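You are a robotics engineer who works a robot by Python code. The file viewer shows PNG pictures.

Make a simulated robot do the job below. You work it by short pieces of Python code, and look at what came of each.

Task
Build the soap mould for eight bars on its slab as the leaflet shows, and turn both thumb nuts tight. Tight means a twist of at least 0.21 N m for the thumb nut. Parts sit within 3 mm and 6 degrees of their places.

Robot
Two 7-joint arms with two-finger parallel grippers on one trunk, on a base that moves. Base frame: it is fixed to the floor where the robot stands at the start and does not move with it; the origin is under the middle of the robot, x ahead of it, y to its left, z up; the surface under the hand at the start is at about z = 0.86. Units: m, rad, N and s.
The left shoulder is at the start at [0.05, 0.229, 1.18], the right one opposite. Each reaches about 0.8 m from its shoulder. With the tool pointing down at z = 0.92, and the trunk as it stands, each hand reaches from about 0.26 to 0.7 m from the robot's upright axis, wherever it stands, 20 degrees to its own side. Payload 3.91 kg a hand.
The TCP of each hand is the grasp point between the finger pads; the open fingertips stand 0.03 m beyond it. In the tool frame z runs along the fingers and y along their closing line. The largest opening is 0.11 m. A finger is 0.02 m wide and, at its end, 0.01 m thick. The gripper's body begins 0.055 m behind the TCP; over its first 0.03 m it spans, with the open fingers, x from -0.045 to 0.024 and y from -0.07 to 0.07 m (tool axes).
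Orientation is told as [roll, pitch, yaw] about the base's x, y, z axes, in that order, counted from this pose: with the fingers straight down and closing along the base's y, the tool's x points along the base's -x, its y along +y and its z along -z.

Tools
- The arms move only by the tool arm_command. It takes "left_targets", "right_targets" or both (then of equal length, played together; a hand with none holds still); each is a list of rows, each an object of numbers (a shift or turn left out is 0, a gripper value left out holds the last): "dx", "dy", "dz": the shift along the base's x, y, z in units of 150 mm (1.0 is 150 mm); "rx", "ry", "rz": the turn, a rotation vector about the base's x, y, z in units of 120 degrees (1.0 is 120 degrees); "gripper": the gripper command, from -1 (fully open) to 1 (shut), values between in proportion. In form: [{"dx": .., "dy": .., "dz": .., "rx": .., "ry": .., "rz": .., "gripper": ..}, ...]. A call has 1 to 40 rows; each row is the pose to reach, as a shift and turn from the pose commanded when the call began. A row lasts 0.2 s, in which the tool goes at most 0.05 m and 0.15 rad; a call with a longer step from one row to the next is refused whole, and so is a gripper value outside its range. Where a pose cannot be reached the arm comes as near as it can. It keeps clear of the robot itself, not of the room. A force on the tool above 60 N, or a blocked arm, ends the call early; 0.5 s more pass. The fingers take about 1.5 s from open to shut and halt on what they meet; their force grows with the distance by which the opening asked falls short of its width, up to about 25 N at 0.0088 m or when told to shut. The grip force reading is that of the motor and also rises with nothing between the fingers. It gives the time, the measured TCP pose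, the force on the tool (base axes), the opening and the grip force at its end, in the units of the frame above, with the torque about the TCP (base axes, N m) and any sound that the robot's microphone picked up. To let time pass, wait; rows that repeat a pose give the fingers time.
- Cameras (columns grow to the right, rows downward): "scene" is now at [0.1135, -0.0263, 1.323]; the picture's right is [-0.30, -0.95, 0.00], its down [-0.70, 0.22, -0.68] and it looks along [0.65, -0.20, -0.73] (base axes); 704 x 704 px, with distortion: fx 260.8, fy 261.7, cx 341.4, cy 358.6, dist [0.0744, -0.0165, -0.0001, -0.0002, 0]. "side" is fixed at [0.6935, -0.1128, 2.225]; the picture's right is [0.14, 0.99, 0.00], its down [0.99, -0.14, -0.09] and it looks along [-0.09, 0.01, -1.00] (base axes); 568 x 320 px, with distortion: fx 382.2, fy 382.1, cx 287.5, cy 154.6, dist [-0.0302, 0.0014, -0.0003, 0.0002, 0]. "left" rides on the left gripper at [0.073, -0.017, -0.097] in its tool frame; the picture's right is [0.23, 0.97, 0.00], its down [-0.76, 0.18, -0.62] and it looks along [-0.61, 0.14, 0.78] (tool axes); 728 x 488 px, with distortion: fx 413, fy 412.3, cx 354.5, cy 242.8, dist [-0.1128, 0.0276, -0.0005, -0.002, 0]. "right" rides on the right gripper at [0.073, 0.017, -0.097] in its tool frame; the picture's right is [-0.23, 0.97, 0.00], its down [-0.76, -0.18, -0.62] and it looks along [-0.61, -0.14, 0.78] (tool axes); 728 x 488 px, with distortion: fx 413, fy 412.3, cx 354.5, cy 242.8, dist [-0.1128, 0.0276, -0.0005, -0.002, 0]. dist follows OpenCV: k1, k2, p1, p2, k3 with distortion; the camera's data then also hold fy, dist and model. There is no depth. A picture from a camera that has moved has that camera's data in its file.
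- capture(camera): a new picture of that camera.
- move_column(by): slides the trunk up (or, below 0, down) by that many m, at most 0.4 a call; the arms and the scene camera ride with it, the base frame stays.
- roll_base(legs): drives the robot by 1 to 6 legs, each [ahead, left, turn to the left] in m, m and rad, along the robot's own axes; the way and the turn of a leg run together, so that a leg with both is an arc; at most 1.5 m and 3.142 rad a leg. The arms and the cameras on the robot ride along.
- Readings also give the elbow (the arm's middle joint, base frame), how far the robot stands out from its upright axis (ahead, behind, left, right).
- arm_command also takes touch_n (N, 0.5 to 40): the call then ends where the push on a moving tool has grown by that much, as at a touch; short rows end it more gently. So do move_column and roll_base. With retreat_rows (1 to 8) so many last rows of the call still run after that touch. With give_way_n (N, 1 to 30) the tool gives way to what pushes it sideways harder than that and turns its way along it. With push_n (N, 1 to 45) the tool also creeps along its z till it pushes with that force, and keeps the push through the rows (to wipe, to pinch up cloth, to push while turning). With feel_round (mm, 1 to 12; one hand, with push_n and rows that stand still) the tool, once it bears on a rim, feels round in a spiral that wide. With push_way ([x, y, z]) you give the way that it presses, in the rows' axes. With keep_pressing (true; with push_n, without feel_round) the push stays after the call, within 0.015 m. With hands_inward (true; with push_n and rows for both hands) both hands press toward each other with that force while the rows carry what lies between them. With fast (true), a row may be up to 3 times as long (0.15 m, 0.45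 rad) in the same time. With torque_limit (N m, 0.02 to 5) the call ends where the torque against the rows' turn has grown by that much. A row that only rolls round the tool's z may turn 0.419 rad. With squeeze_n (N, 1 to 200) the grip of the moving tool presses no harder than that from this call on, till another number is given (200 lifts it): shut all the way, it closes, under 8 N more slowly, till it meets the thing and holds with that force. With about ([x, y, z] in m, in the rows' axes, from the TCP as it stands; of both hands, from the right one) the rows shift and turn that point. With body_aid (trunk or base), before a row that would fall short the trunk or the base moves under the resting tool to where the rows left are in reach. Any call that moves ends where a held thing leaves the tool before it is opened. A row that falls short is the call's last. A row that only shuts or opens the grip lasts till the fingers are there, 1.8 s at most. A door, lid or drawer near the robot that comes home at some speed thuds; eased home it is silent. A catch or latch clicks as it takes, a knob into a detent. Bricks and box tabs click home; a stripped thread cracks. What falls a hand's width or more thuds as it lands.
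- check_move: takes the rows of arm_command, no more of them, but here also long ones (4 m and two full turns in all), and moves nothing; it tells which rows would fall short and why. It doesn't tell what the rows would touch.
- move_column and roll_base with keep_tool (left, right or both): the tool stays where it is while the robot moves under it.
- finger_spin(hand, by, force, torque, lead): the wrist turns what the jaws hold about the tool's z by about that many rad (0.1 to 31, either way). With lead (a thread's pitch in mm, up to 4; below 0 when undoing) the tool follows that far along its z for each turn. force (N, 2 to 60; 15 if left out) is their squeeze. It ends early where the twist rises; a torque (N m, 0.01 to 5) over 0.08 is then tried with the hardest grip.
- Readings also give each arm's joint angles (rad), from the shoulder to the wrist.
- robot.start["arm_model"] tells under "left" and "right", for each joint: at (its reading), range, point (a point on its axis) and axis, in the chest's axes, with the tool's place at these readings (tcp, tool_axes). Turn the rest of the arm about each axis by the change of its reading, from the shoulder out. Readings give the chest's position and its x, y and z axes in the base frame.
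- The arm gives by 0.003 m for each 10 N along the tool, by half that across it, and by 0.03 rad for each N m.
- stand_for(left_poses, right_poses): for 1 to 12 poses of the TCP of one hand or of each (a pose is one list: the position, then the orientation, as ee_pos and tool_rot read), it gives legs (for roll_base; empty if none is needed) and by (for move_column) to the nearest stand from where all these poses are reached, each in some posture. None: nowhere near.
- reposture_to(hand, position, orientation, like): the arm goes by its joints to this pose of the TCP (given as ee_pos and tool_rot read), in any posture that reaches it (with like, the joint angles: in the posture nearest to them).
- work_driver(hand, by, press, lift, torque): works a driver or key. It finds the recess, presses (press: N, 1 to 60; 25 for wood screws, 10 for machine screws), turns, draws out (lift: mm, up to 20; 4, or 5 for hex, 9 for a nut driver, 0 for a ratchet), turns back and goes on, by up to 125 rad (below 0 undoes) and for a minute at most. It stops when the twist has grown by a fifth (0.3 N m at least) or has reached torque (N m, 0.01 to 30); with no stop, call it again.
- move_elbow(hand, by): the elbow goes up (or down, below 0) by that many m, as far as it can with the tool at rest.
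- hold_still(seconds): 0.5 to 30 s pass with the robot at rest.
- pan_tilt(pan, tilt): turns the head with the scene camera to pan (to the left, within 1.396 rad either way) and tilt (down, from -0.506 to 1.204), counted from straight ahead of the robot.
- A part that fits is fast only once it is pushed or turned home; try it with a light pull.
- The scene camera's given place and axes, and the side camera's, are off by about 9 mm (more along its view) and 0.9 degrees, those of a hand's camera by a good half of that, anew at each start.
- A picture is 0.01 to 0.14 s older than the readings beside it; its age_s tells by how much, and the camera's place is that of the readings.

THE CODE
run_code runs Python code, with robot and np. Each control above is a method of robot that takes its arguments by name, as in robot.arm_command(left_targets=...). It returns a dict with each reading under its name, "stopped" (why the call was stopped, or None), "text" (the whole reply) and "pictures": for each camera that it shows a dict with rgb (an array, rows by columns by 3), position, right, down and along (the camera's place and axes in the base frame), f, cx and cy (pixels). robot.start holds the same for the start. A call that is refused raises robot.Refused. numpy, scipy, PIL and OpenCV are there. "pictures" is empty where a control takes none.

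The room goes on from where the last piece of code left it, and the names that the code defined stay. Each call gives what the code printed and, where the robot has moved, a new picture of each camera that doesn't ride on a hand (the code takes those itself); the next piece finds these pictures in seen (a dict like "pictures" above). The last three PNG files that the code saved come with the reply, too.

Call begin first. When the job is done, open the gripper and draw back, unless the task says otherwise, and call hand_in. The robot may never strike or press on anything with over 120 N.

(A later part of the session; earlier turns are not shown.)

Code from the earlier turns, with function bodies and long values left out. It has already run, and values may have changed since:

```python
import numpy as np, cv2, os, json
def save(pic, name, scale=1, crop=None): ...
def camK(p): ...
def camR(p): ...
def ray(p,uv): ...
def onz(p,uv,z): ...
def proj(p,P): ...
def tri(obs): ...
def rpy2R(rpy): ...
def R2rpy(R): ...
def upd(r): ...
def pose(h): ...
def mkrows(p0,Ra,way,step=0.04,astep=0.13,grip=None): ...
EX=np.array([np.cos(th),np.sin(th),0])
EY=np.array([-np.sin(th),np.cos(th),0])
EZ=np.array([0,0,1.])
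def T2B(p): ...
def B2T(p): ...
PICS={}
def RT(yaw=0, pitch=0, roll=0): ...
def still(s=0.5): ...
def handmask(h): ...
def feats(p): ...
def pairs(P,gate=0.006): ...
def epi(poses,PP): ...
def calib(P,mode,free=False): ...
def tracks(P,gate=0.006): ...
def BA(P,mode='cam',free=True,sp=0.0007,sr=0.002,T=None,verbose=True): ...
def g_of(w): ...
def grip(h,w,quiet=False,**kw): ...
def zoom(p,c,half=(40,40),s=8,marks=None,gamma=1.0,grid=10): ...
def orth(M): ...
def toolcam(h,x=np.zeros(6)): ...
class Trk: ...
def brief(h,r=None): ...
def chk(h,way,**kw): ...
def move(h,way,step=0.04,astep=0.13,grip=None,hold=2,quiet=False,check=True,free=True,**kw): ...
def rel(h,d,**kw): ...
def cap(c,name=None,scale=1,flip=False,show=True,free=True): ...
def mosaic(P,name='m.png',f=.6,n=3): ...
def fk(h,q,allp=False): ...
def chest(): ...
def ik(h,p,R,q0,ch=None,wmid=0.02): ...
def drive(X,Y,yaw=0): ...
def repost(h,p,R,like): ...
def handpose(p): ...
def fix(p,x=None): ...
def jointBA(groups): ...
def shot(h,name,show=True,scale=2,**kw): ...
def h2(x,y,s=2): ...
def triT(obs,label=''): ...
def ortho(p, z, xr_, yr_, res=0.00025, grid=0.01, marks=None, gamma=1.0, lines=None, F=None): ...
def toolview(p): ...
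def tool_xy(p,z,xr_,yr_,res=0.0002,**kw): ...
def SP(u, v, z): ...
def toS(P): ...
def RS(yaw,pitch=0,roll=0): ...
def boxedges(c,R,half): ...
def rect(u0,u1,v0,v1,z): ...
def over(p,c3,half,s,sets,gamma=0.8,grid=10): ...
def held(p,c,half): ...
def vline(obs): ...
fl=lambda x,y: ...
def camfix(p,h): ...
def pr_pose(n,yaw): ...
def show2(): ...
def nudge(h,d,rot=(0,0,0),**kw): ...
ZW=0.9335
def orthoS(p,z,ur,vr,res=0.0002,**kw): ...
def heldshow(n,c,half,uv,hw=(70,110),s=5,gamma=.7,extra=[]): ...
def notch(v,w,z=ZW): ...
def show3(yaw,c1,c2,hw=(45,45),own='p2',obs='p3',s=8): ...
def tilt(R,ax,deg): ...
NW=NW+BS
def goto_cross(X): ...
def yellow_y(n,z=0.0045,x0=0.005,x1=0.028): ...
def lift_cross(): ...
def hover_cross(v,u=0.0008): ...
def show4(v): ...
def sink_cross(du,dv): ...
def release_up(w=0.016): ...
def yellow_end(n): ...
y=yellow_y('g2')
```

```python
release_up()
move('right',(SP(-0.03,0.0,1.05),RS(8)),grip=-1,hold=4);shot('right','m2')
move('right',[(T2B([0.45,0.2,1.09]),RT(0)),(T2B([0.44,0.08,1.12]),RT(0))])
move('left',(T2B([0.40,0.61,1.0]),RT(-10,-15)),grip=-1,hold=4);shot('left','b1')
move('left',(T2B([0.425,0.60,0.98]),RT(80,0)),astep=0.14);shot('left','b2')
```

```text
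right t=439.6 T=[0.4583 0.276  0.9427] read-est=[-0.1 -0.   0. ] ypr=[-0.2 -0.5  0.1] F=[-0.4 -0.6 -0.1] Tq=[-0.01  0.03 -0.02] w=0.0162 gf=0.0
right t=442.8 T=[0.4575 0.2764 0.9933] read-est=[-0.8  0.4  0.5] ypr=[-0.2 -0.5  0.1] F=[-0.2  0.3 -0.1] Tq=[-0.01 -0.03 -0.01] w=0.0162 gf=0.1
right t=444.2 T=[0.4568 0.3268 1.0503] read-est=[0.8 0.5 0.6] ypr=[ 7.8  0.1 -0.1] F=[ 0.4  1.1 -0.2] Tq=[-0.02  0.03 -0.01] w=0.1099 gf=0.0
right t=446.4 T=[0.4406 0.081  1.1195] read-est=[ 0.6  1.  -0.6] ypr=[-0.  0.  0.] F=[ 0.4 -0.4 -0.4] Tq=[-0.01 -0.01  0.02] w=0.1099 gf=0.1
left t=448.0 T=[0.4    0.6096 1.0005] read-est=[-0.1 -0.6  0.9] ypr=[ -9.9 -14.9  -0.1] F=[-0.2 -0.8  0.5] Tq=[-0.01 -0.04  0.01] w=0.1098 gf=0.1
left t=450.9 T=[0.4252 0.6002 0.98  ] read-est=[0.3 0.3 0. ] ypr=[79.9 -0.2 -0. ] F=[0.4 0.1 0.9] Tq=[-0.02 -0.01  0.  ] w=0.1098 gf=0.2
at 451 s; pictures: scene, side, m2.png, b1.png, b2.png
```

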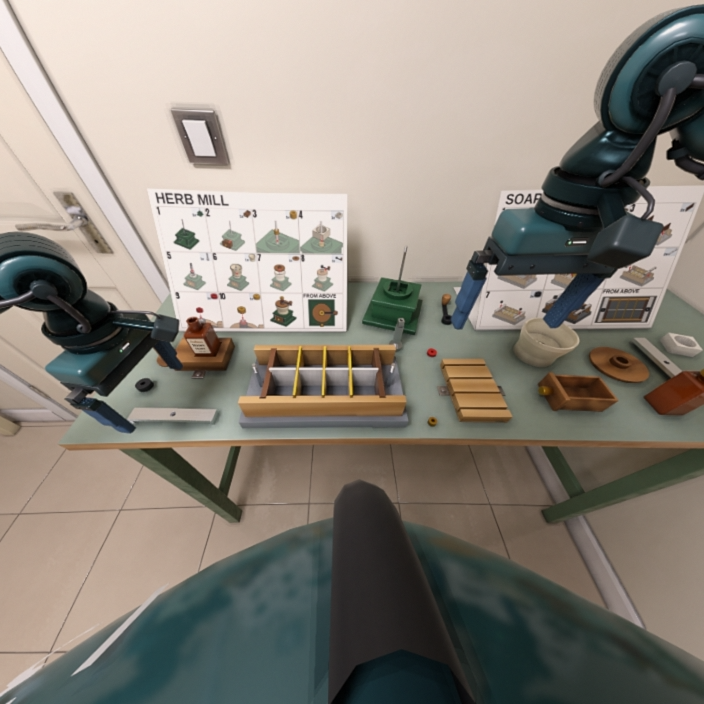

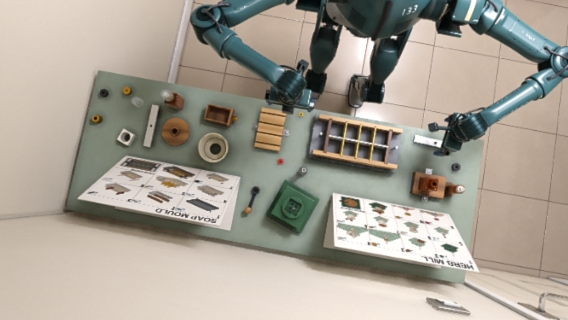

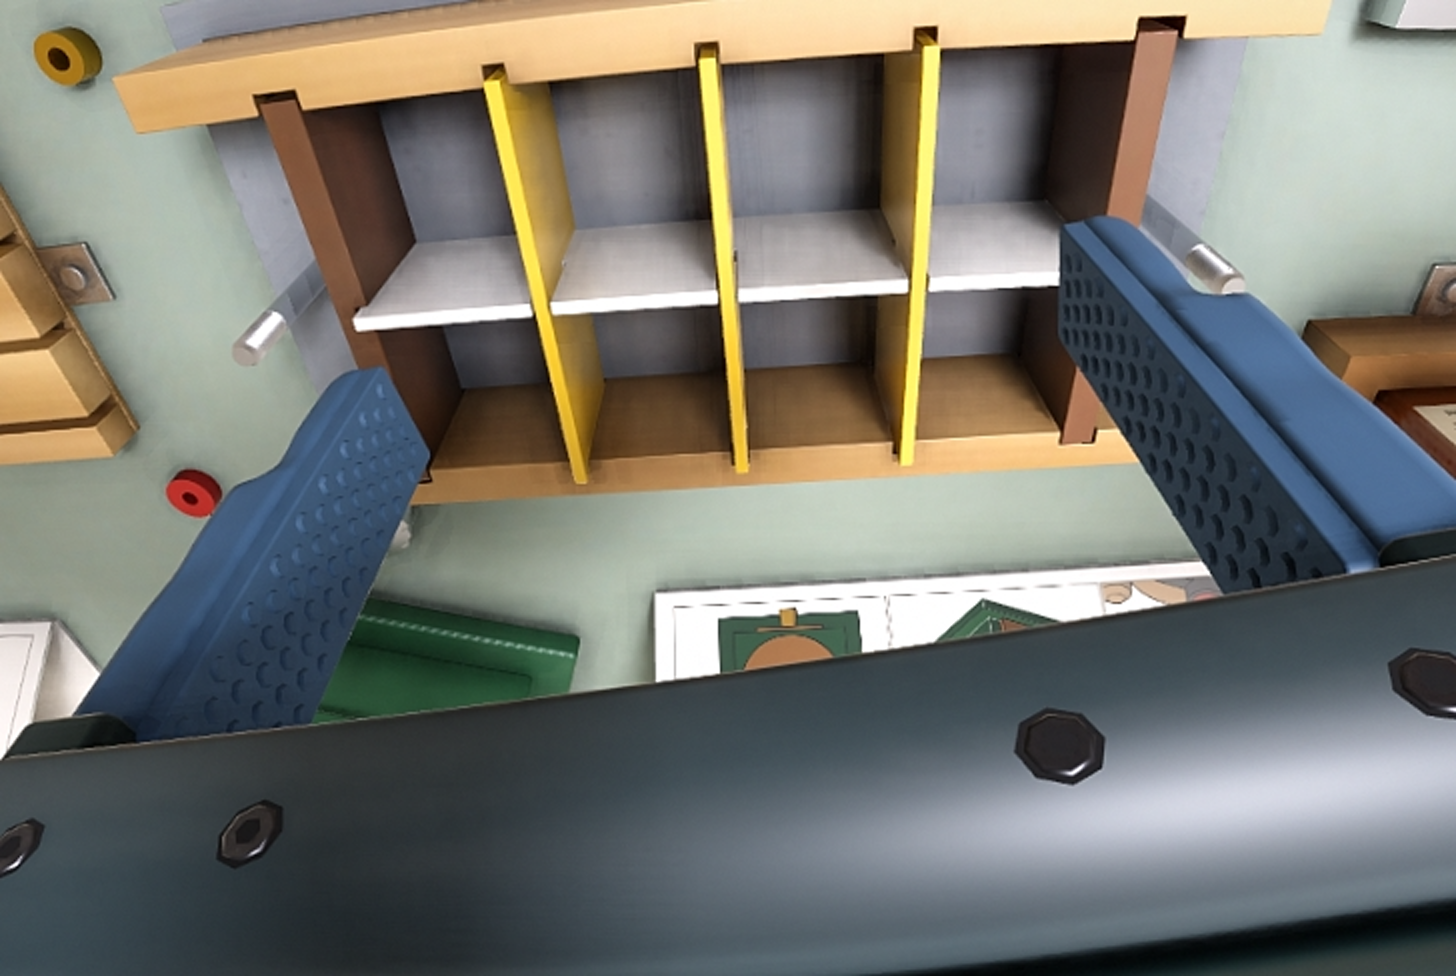

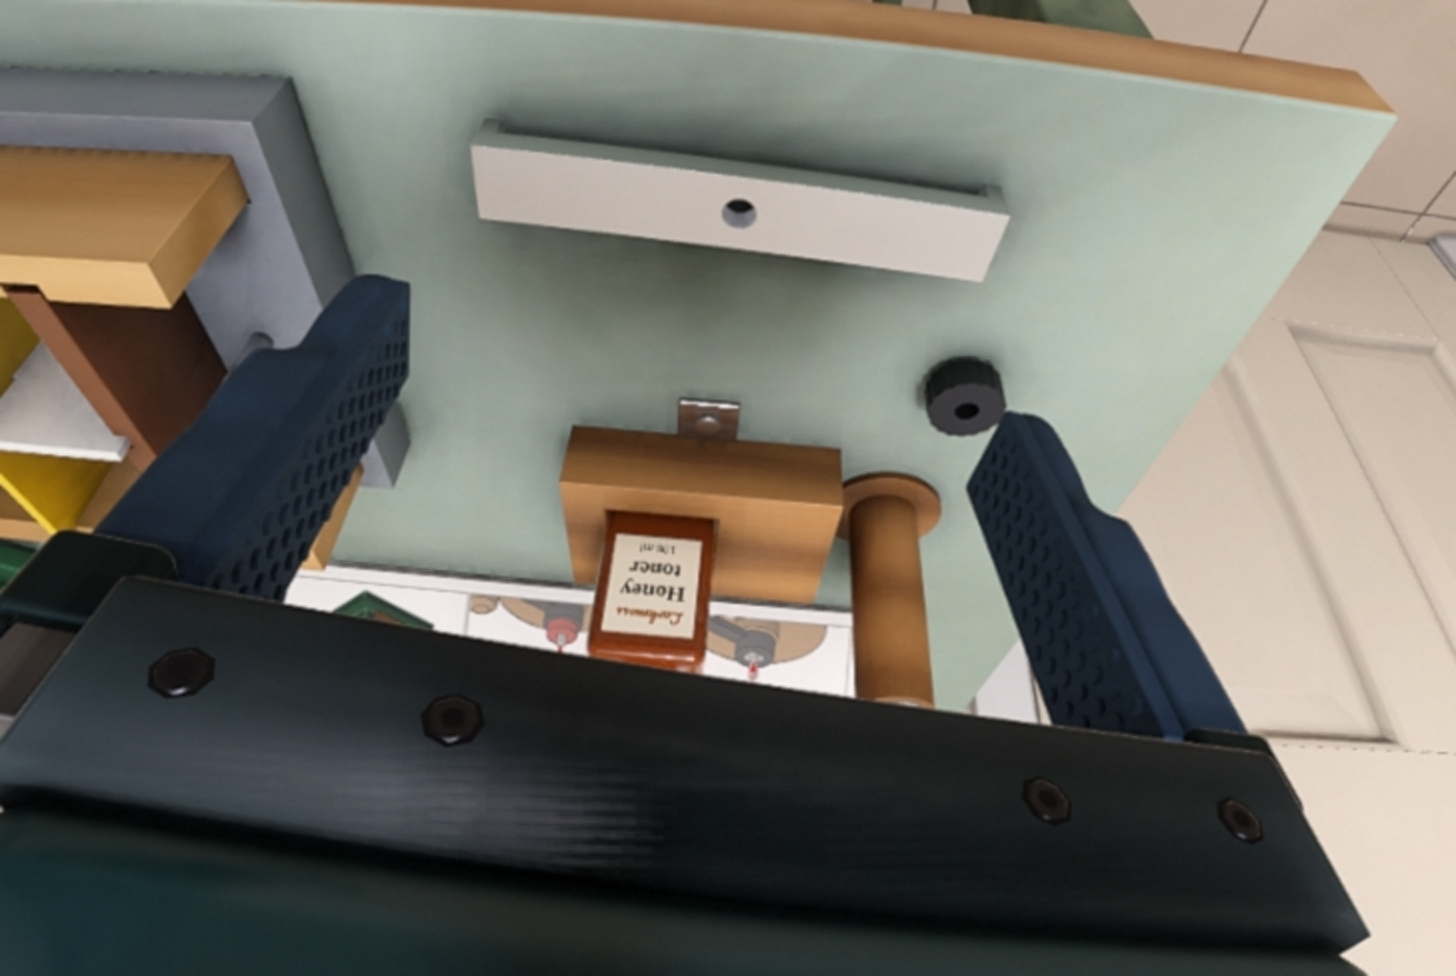

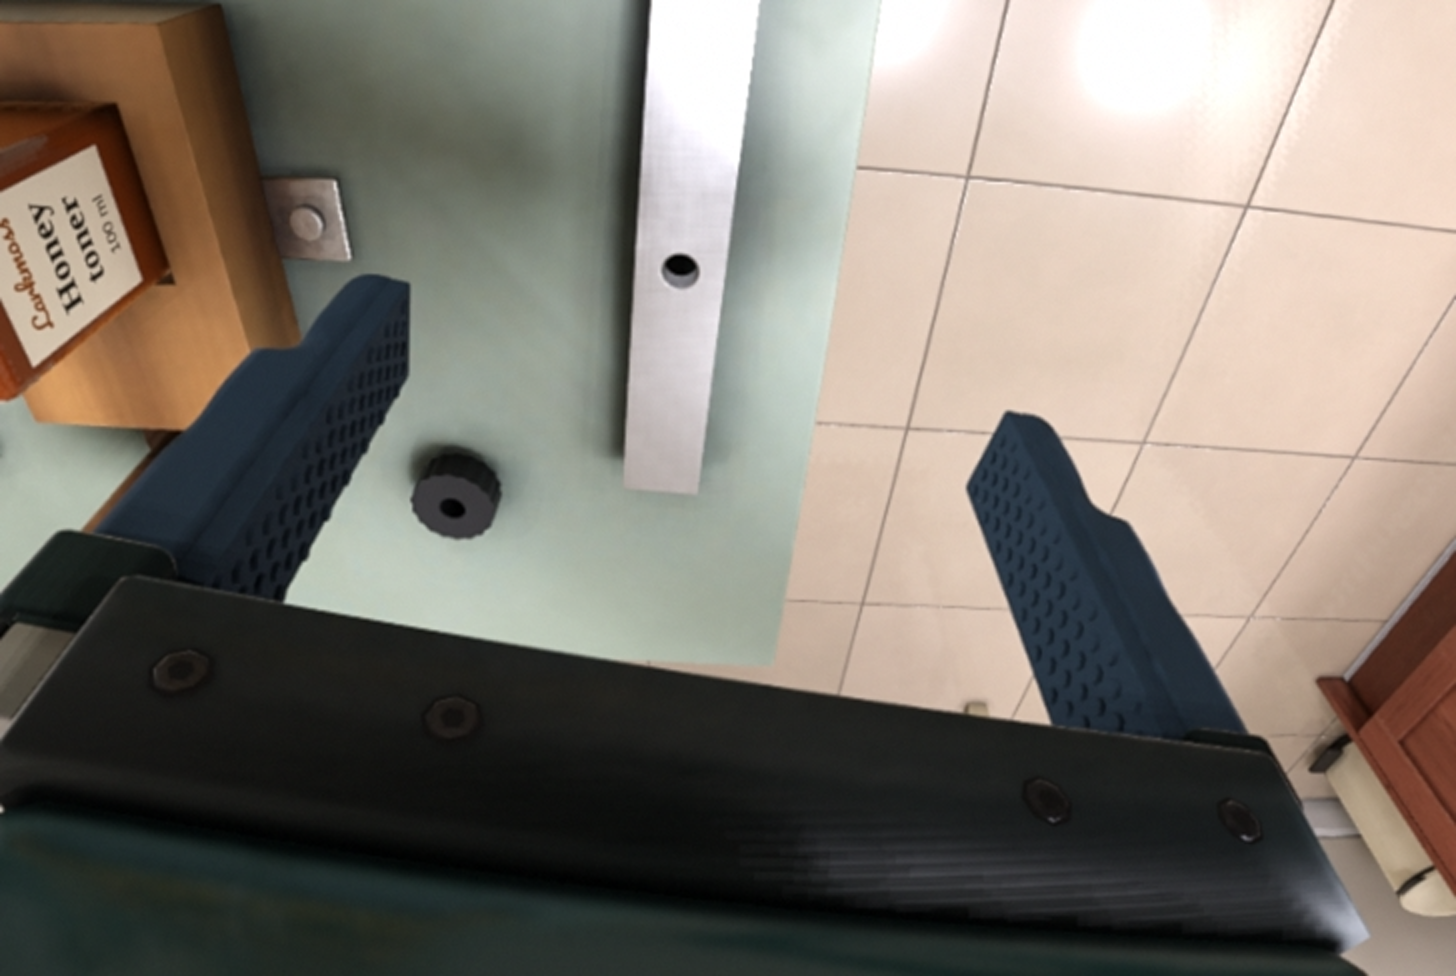

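```python
triT([('b1',h2(739,213)),('b2',h2(680,271))],'hole')
triT([('b1',h2(1009,215)),('b2',h2(696,493))],'left near')
triT([('b1',h2(981,282)),('b2',h2(625,486))],'left far')
triT([('b1',h2(966,411)),('b2',h2(452,508)),('wb1',h2(660,66)),('wb3',h2(716,558))],'nut')
save(np.vstack([ortho(n,0.874,(0.40,0.455),(0.52,0.70),0.00015) for n in('b1','b2')]),'o1.png')
# the near side face, as an upright plane
Fv=lambda Z,Y:(0.4165*EX)[None,None]+Y[...,None]*EY+Z[...,None]*EZ
save(np.vstack([ortho('b1',0,(0.85,0.885),(0.52,0.70),0.00015,F=Fv),np.pad(ortho('b2',0.875,(0.48,0.53),(0.67,0.72),0.00015),((0,0),(0,866),(0,0)))[:,:1200]]),'o2.png')
```

```text
hole [0.4332 0.6103 0.8752] [0.0002, 0.0002]
left near [0.4254 0.6864 0.8747] [0.0003, 0.0003]
left far [0.4484 0.6847 0.8758] [0.0007, 0.0007]
nut [0.5049 0.6973 0.8756] [0.0006, 0.0005, 0.0009, 0.0001]
at 451 s; pictures: o1.png, o2.png
```

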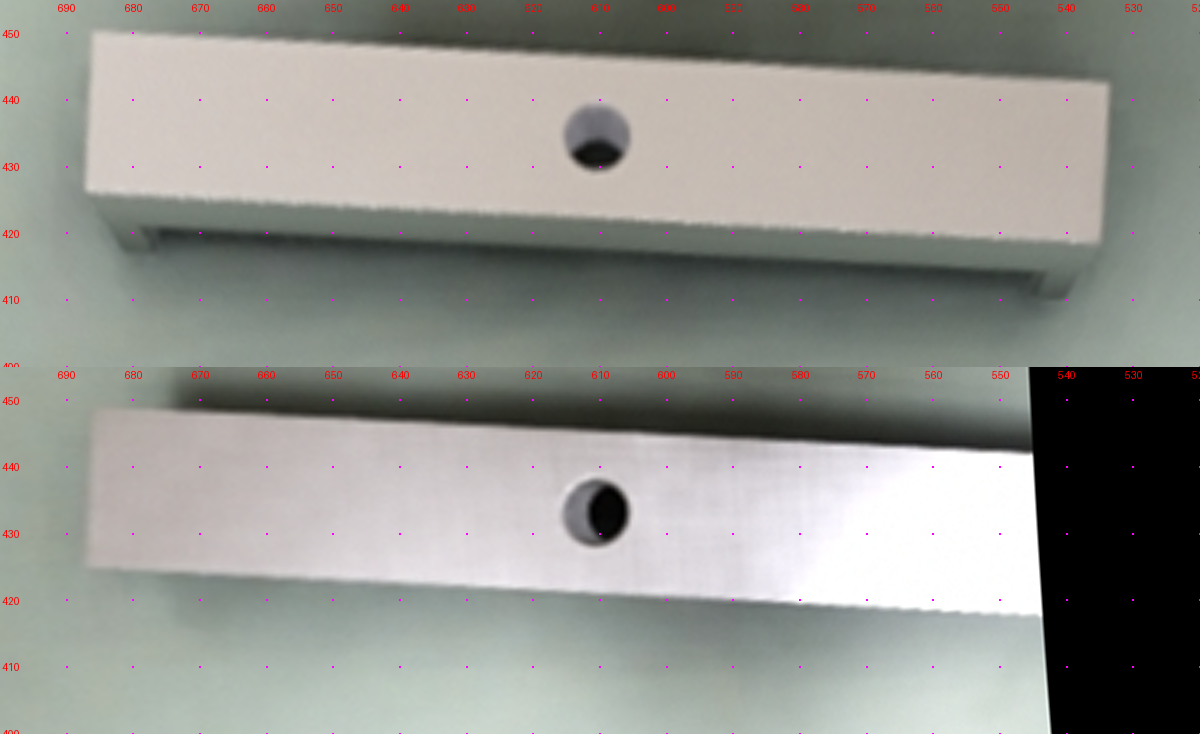

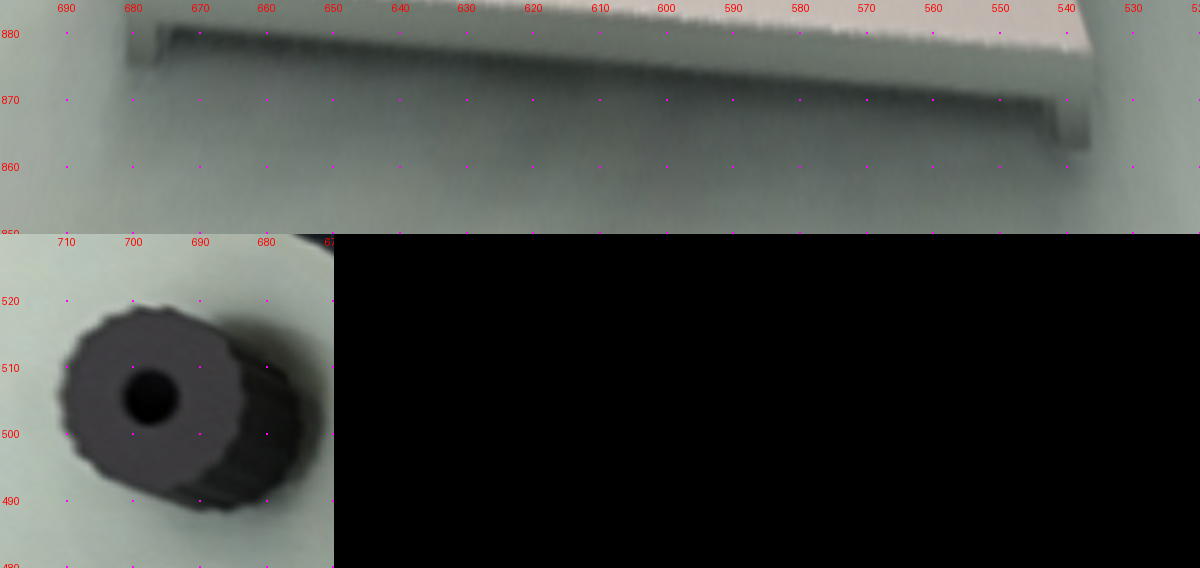

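```python
Rg=RT(87.2);P=T2B([0.4332,0.6103,0.8985])-Rg[:,0]*0.022
move('left',(P+[0,0,0.04],Rg),grip=g_of(0.04),hold=4);shot('left','b3',False)
r=move('left',(P,Rg),step=0.01,touch_n=3);assert not r['stopped']
shot('left','b4',False);print(B2T(PICS['b4']['P']))
grip('left',0.0);still(0.5);shot('left','b5',False,free=False)
rel('left',[0,0,0.02],step=0.005);shot('left','b6',False)
save(np.hstack([tool_xy(n,0.0235,(-0.05,0.06),(-0.03,0.03),0.00015) for n in('b4','b5','b6')]),'o.png')
```

```text
left t=452.2 T=[0.4344 0.632  0.9387] read-est=[ 0.4 -0.9  0.6] ypr=[87.2  0.1  0.1] F=[-0.7  0.4 -0.8] Tq=[ 0.   -0.01 -0.01] w=0.0399 gf=0.1
left t=454.4 T=[0.4345 0.6322 0.8987] read-est=[ 0.9 -0.3  0.7] ypr=[87.2  0.1 -0.1] F=[0.4 0.3 0.2] Tq=[-0.    0.01  0.02] w=0.0399 gf=0.1
[0.4346 0.6317 0.8987]
left t=455.2 T=[0.4344 0.632  0.8986] read-est=[ 1.1 -0.1  0.9] ypr=[87.2  0.1 -0.1] F=[0.3 0.1 0.5] Tq=[ 0.02 -0.    0.03] w=0.0232 gf=24.9
left t=457.2 T=[0.4346 0.6319 0.9185] read-est=[ 1.2 -0.5 -0.4] ypr=[87.2  0.1 -0.2] F=[ 0.5 -0.7 -1.2] Tq=[0.02 0.03 0.  ] w=0.0232 gf=24.9
at 457 s; pictures: scene, side, o.png
```

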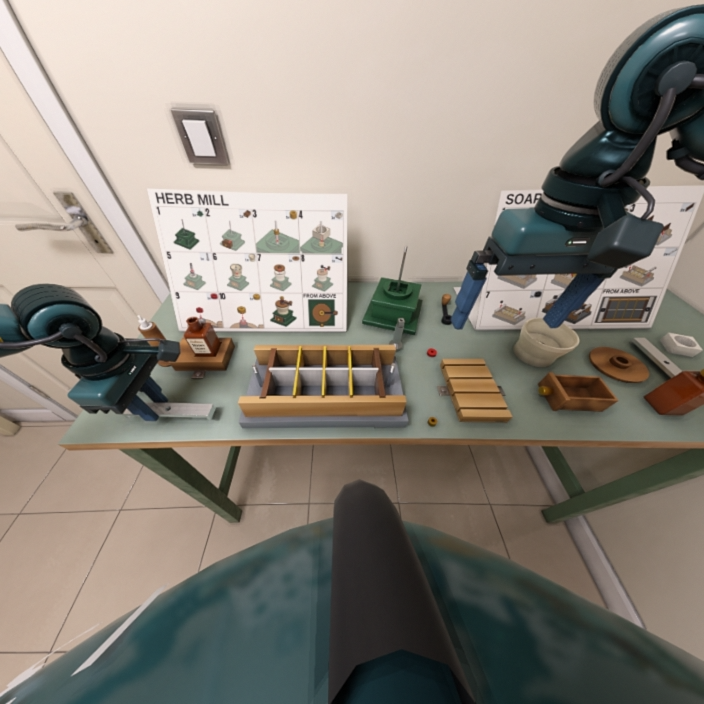

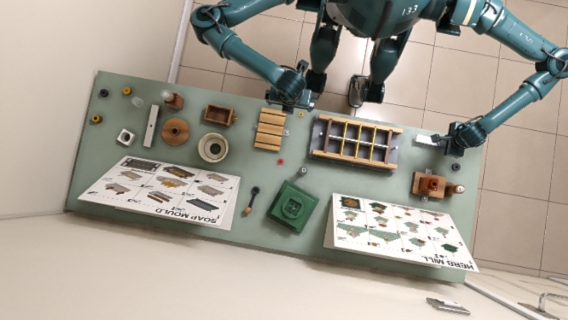

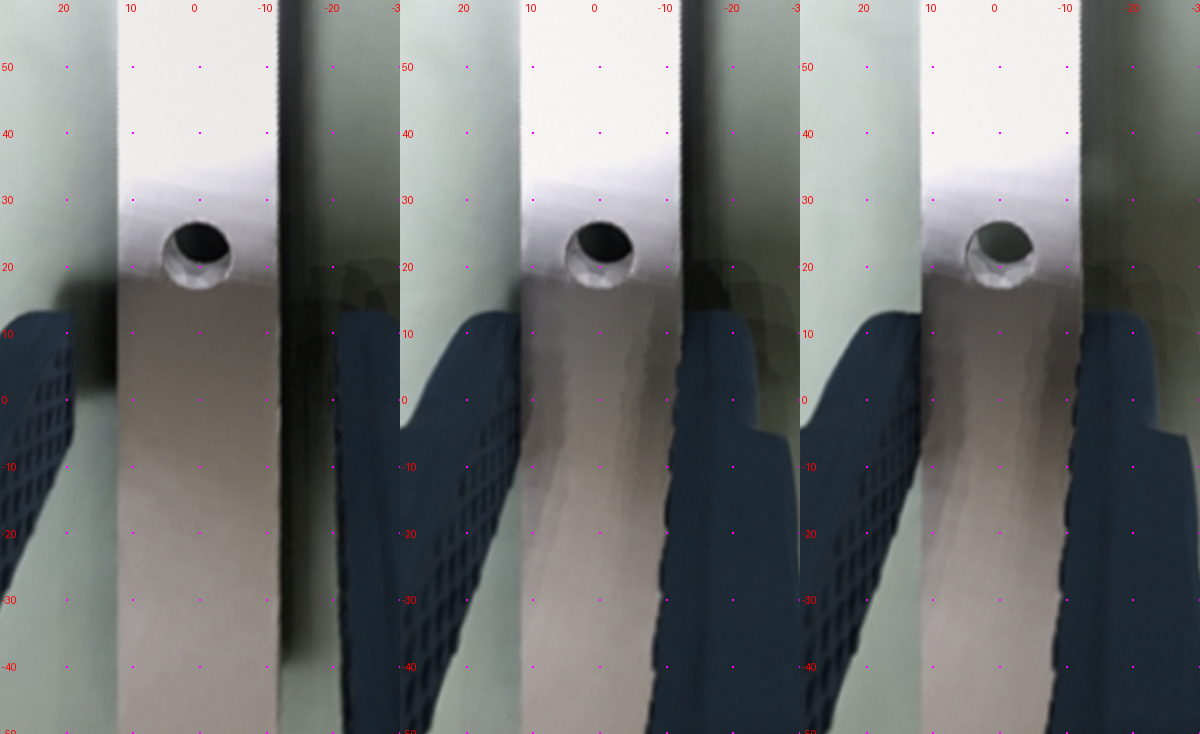

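```python
HOLE=np.array([0.0217,0.0,0.0235])
move('left',(T2B([0.45,0.62,1.05]),RT(87)),step=0.03)
move('left',(SP(0.0217,0.129,1.05),RS(0)),astep=0.1)
move('left',(SP(0.0217,0.129,1.0),RS(0)),step=0.02);shot('left','p1',False)
r=move('left',(SP(0.0217,0.129,0.9865),RS(0)),step=0.004,touch_n=3);shot('left','p2')
def circ(c,R,r,n=24):
    P=[np.array(c)+R@np.array([r*np.cos(a),r*np.sin(a),0]) for a in np.linspace(0,2*np.pi,n+1)];return [(P[i],P[i+1]) for i in range(n)]
I3=np.eye(3)
def studs(): return sum([circ(SP(0,v,0.952),I3,0.003,8)+circ(SP(0,v,0.888),I3,0.0035,8) for v in(0.129,-0.129)],[])
def show5(n,v,c2):
    p=PICS[n];pr_pose(n,0)
    H=circ(p['P']+p['R']@HOLE,p['R'],0.005,12)+circ(p['P']+p['R']@(HOLE+[0,0,0.008]),p['R'],0.005,12)
    print('hole bottom',(toS(p['P']+p['R']@(HOLE+[0,0,0.008]))*1000).round(2))
    return np.hstack([over(n,SP(0,v,0.955),(35,35),10,[(studs(),(0,255,0)),(H,(255,0,0))]),over(n,c2,(35,35),10,[(NW,(0,255,0))])])
save(show5('p2',0.129,SP(0.056,0.05,ZW)),'o.png')
```

```text
left t=458.7 T=[0.4505 0.6201 1.0497] read-est=[ 1.6  0.2 -0.8] ypr=[87.   0.   0.1] F=[-0.3 -0.2 -1. ] Tq=[ 0.02 -0.02  0.01] w=0.0232 gf=25.0
left t=462.5 T=[0.5089 0.4549 1.0495] read-est=[ 0.4 -0.4 -0.4] ypr=[-0.1 -0.1  0. ] F=[ 0.2  0.2 -0.4] Tq=[ 0.04 -0.08 -0.01] w=0.0232 gf=25.2
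left t=463.5 T=[0.5085 0.4551 0.9997] read-est=[ 0.3 -0.4 -0.4] ypr=[-0.1 -0.1  0.1] F=[ 0.3  2.1 -0.5] Tq=[ 0.03 -0.02  0.02] w=0.0232 gf=25.4
left t=465.0 T=[0.5083 0.4553 0.9867] read-est=[-0.4 -0.   0.6] ypr=[-0.2  0.1  0. ] F=[-0.3 -0.5 -1.1] Tq=[-0.01 -0.03 -0.01] w=0.0232 gf=24.6
p2 slab mm [ 21.14 129.27 987.19] rot err deg [ 0.15  0.28 -0.24]
hole bottom [ -0.72 129.44 955.8 ]
at 465 s; pictures: scene, side, p2.png, o.png
```

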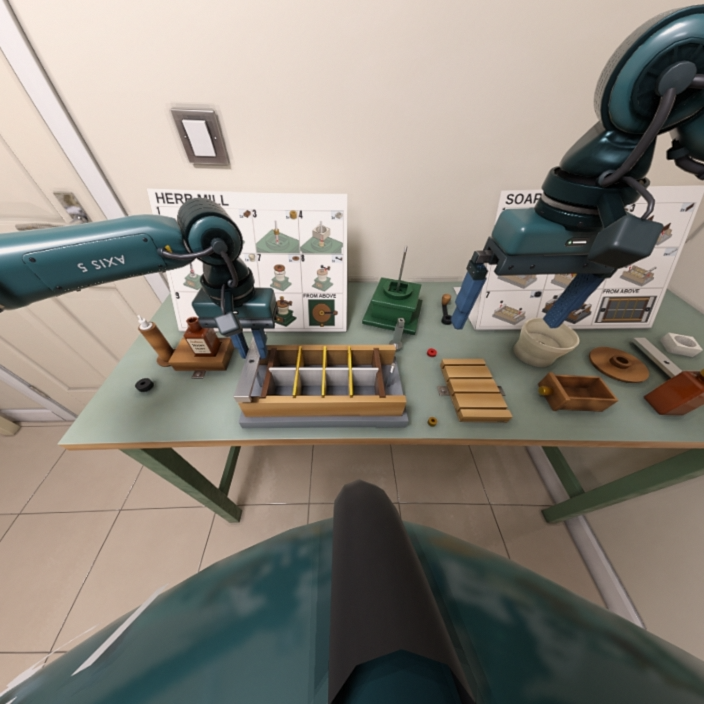

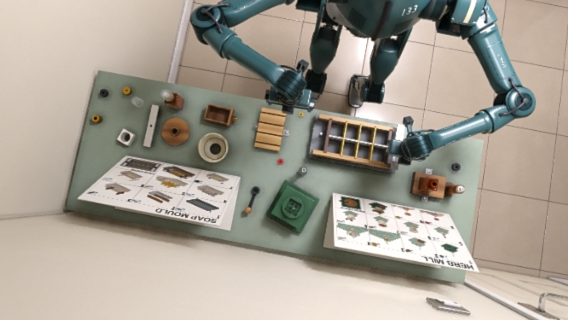

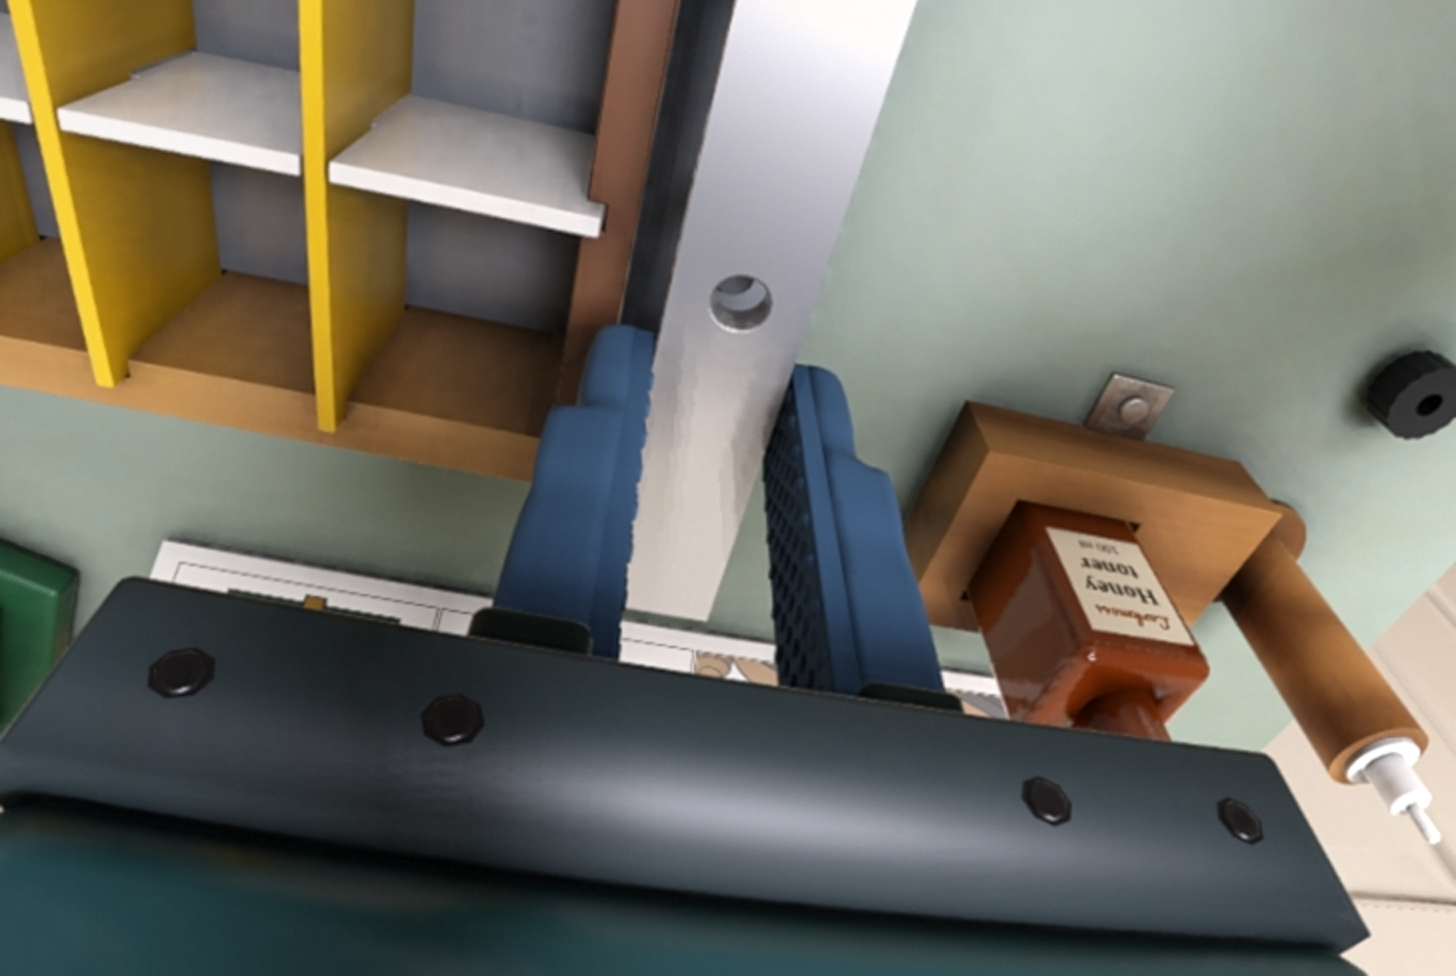

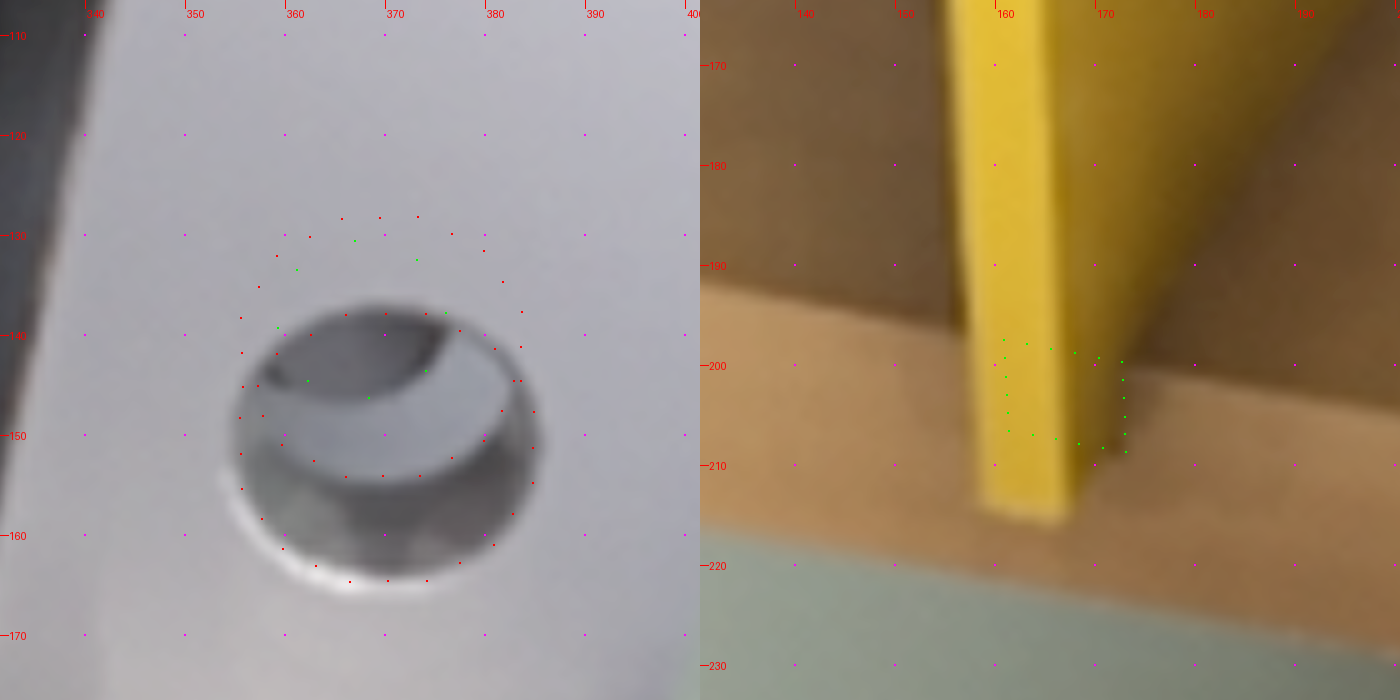

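```python
r=nudge('left',[0.7,-0.6,-1],touch_n=3)
r=nudge('left',[0,0,-24],step=0.001,touch_n=3)
shot('left','p2',free=False);pr_pose('p2',0)
```

```text
left t=465.8 T=[0.5088 0.4548 0.986 ] read-est=[ 0.1 -0.6  0.7] ypr=[-0.3  0.2  0.1] F=[ 0.1  0.3 -0.5] Tq=[-0.   -0.05  0.01] w=0.0232 gf=25.0
left t=471.2 T=[0.5092 0.4548 0.9659] read-est=[0. 0. 0.] ypr=[-0.4  0.2  0.2] F=[-0.4  0.6 -0.1] Tq=[-0.03 -0.07 -0.02] w=0.0232 gf=25.4 STOPPED: stopped in row 24 (left hand): the force on the tool changed by as much as was asked; the commanded pose now lies on the row's line, as far along as the tool got
p2 slab mm [ 22.2  128.66 965.86] rot err deg [ 0.09  0.2  -0.28]
at 471 s; pictures: scene, side, p2.png
```

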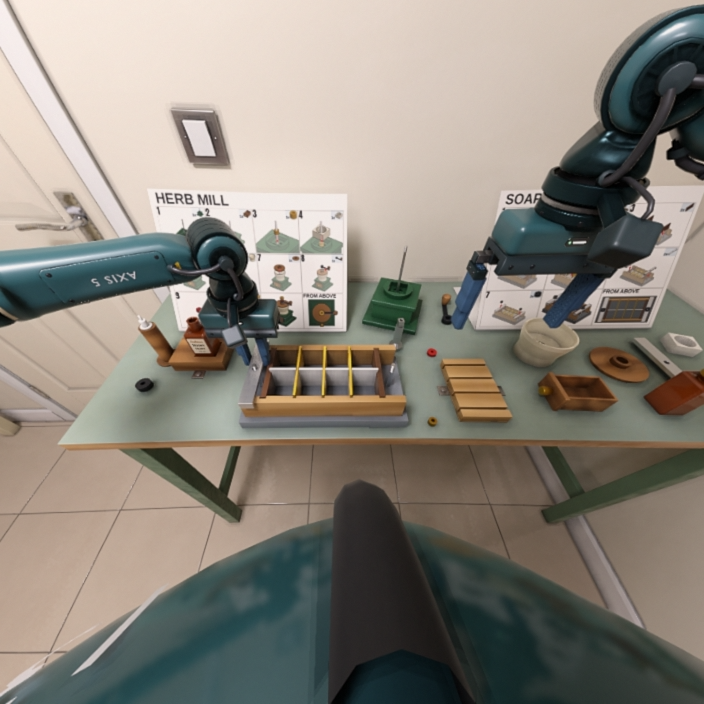

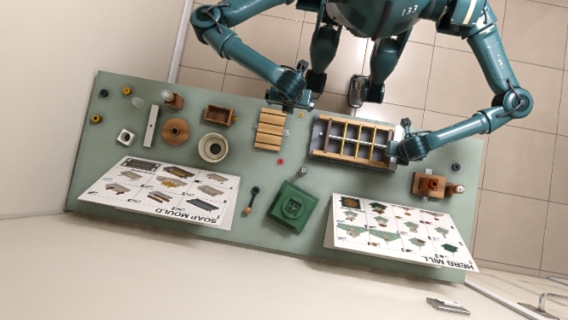

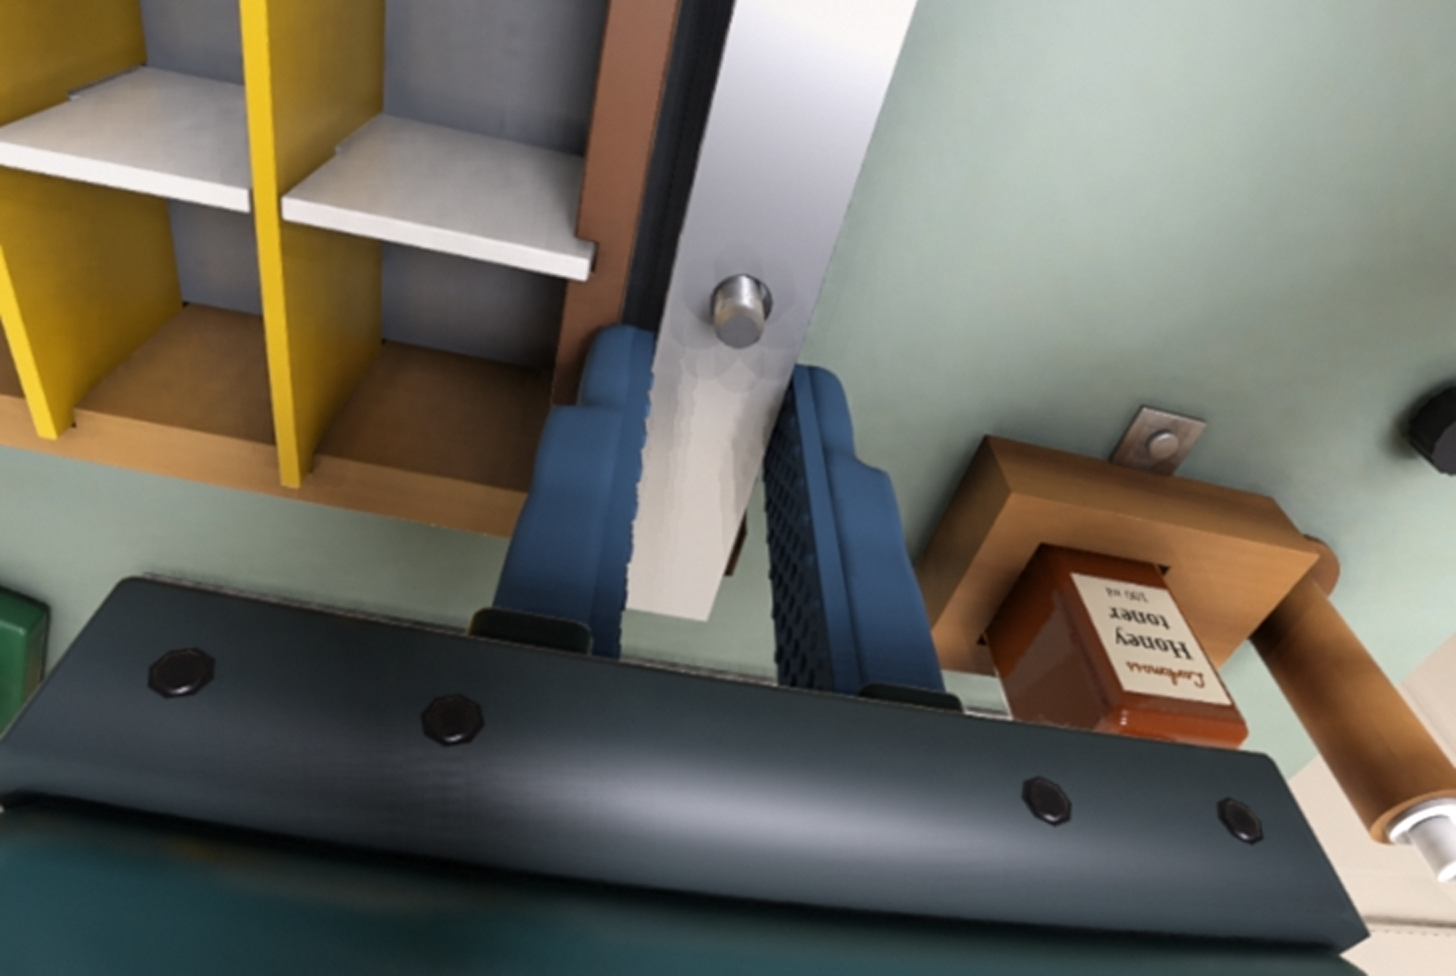

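```python
grip('left',0.031);still(0.5)
r=rel('left',[0,0,0.04],step=0.01,touch_n=4);assert not r['stopped']
move('left',(SP(-0.03,0.14,1.04),RS(-10)));shot('left','p4')
move('left',[(T2B([0.45,0.5,1.10]),RT(0)),(T2B([0.44,0.56,1.13]),RT(0))])
move('right',(T2B([0.48,0.08,1.13]),RT(-90)),astep=0.14)
drive(0.06,-0.0)
move('right',(T2B([0.53,-0.40,1.10]),RT(-90)));shot('right','c0',False)
move('right',(T2B([0.56,-0.41,1.08]),RT(-180)),astep=0.14);shot('right','c1')
```

```text
left t=471.8 T=[0.5092 0.4548 0.9659] read-est=[-0.   0.4  0. ] ypr=[-0.4  0.2  0.2] F=[ 0.  -0.6  0.2] Tq=[ 0.03  0.01 -0.01] w=0.0312 gf=0.0
left t=474.5 T=[0.5084 0.4543 1.0064] read-est=[-0.8 -0.5  0.4] ypr=[-0.4  0.2 -0.1] F=[-0.2  0.3  0.2] Tq=[-0.02 -0.04  0.02] w=0.0312 gf=0.1
left t=475.5 T=[0.4565 0.4668 1.0399] read-est=[-0.3  0.5 -0.3] ypr=[-10.2   0.   -0.1] F=[ 0.3 -0.3 -0.2] Tq=[ 0.03  0.   -0.01] w=0.0312 gf=0.1
left t=476.8 T=[0.4398 0.5599 1.1303] read-est=[-0.4 -0.2  0.7] ypr=[-0.1 -0.1 -0. ] F=[-0.3 -0.7  0.1] Tq=[0.04 0.01 0.01] w=0.0312 gf=0.0
right t=479.6 T=[0.479  0.0797 1.1296] read-est=[-1.1 -0.3 -0.5] ypr=[-90.    0.2  -0.2] F=[ 0.3 -0.1 -0.5] Tq=[ 0.    0.02 -0.02] w=0.1099 gf=0.2
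base [ 0.0611 -0.0048  1.2023] 0.11 None t 483.0
right t=484.6 T=[ 0.53   -0.4001  1.099 ] read-est=[ 0.  -0.1 -0.7] ypr=[-90.1  -0.    0. ] F=[-0.4 -1.   0. ] Tq=[-0.02 -0.01  0.  ] w=0.1099 gf=0.0
right t=487.4 T=[ 0.5602 -0.4097  1.0801] read-est=[0.3 0.4 0.2] ypr=[-179.9    0.    -0. ] F=[ 0.3 -0.6  0.2] Tq=[0.03 0.   0.  ] w=0.1099 gf=0.1
at 487 s; pictures: scene, side, p4.png, c1.png
```

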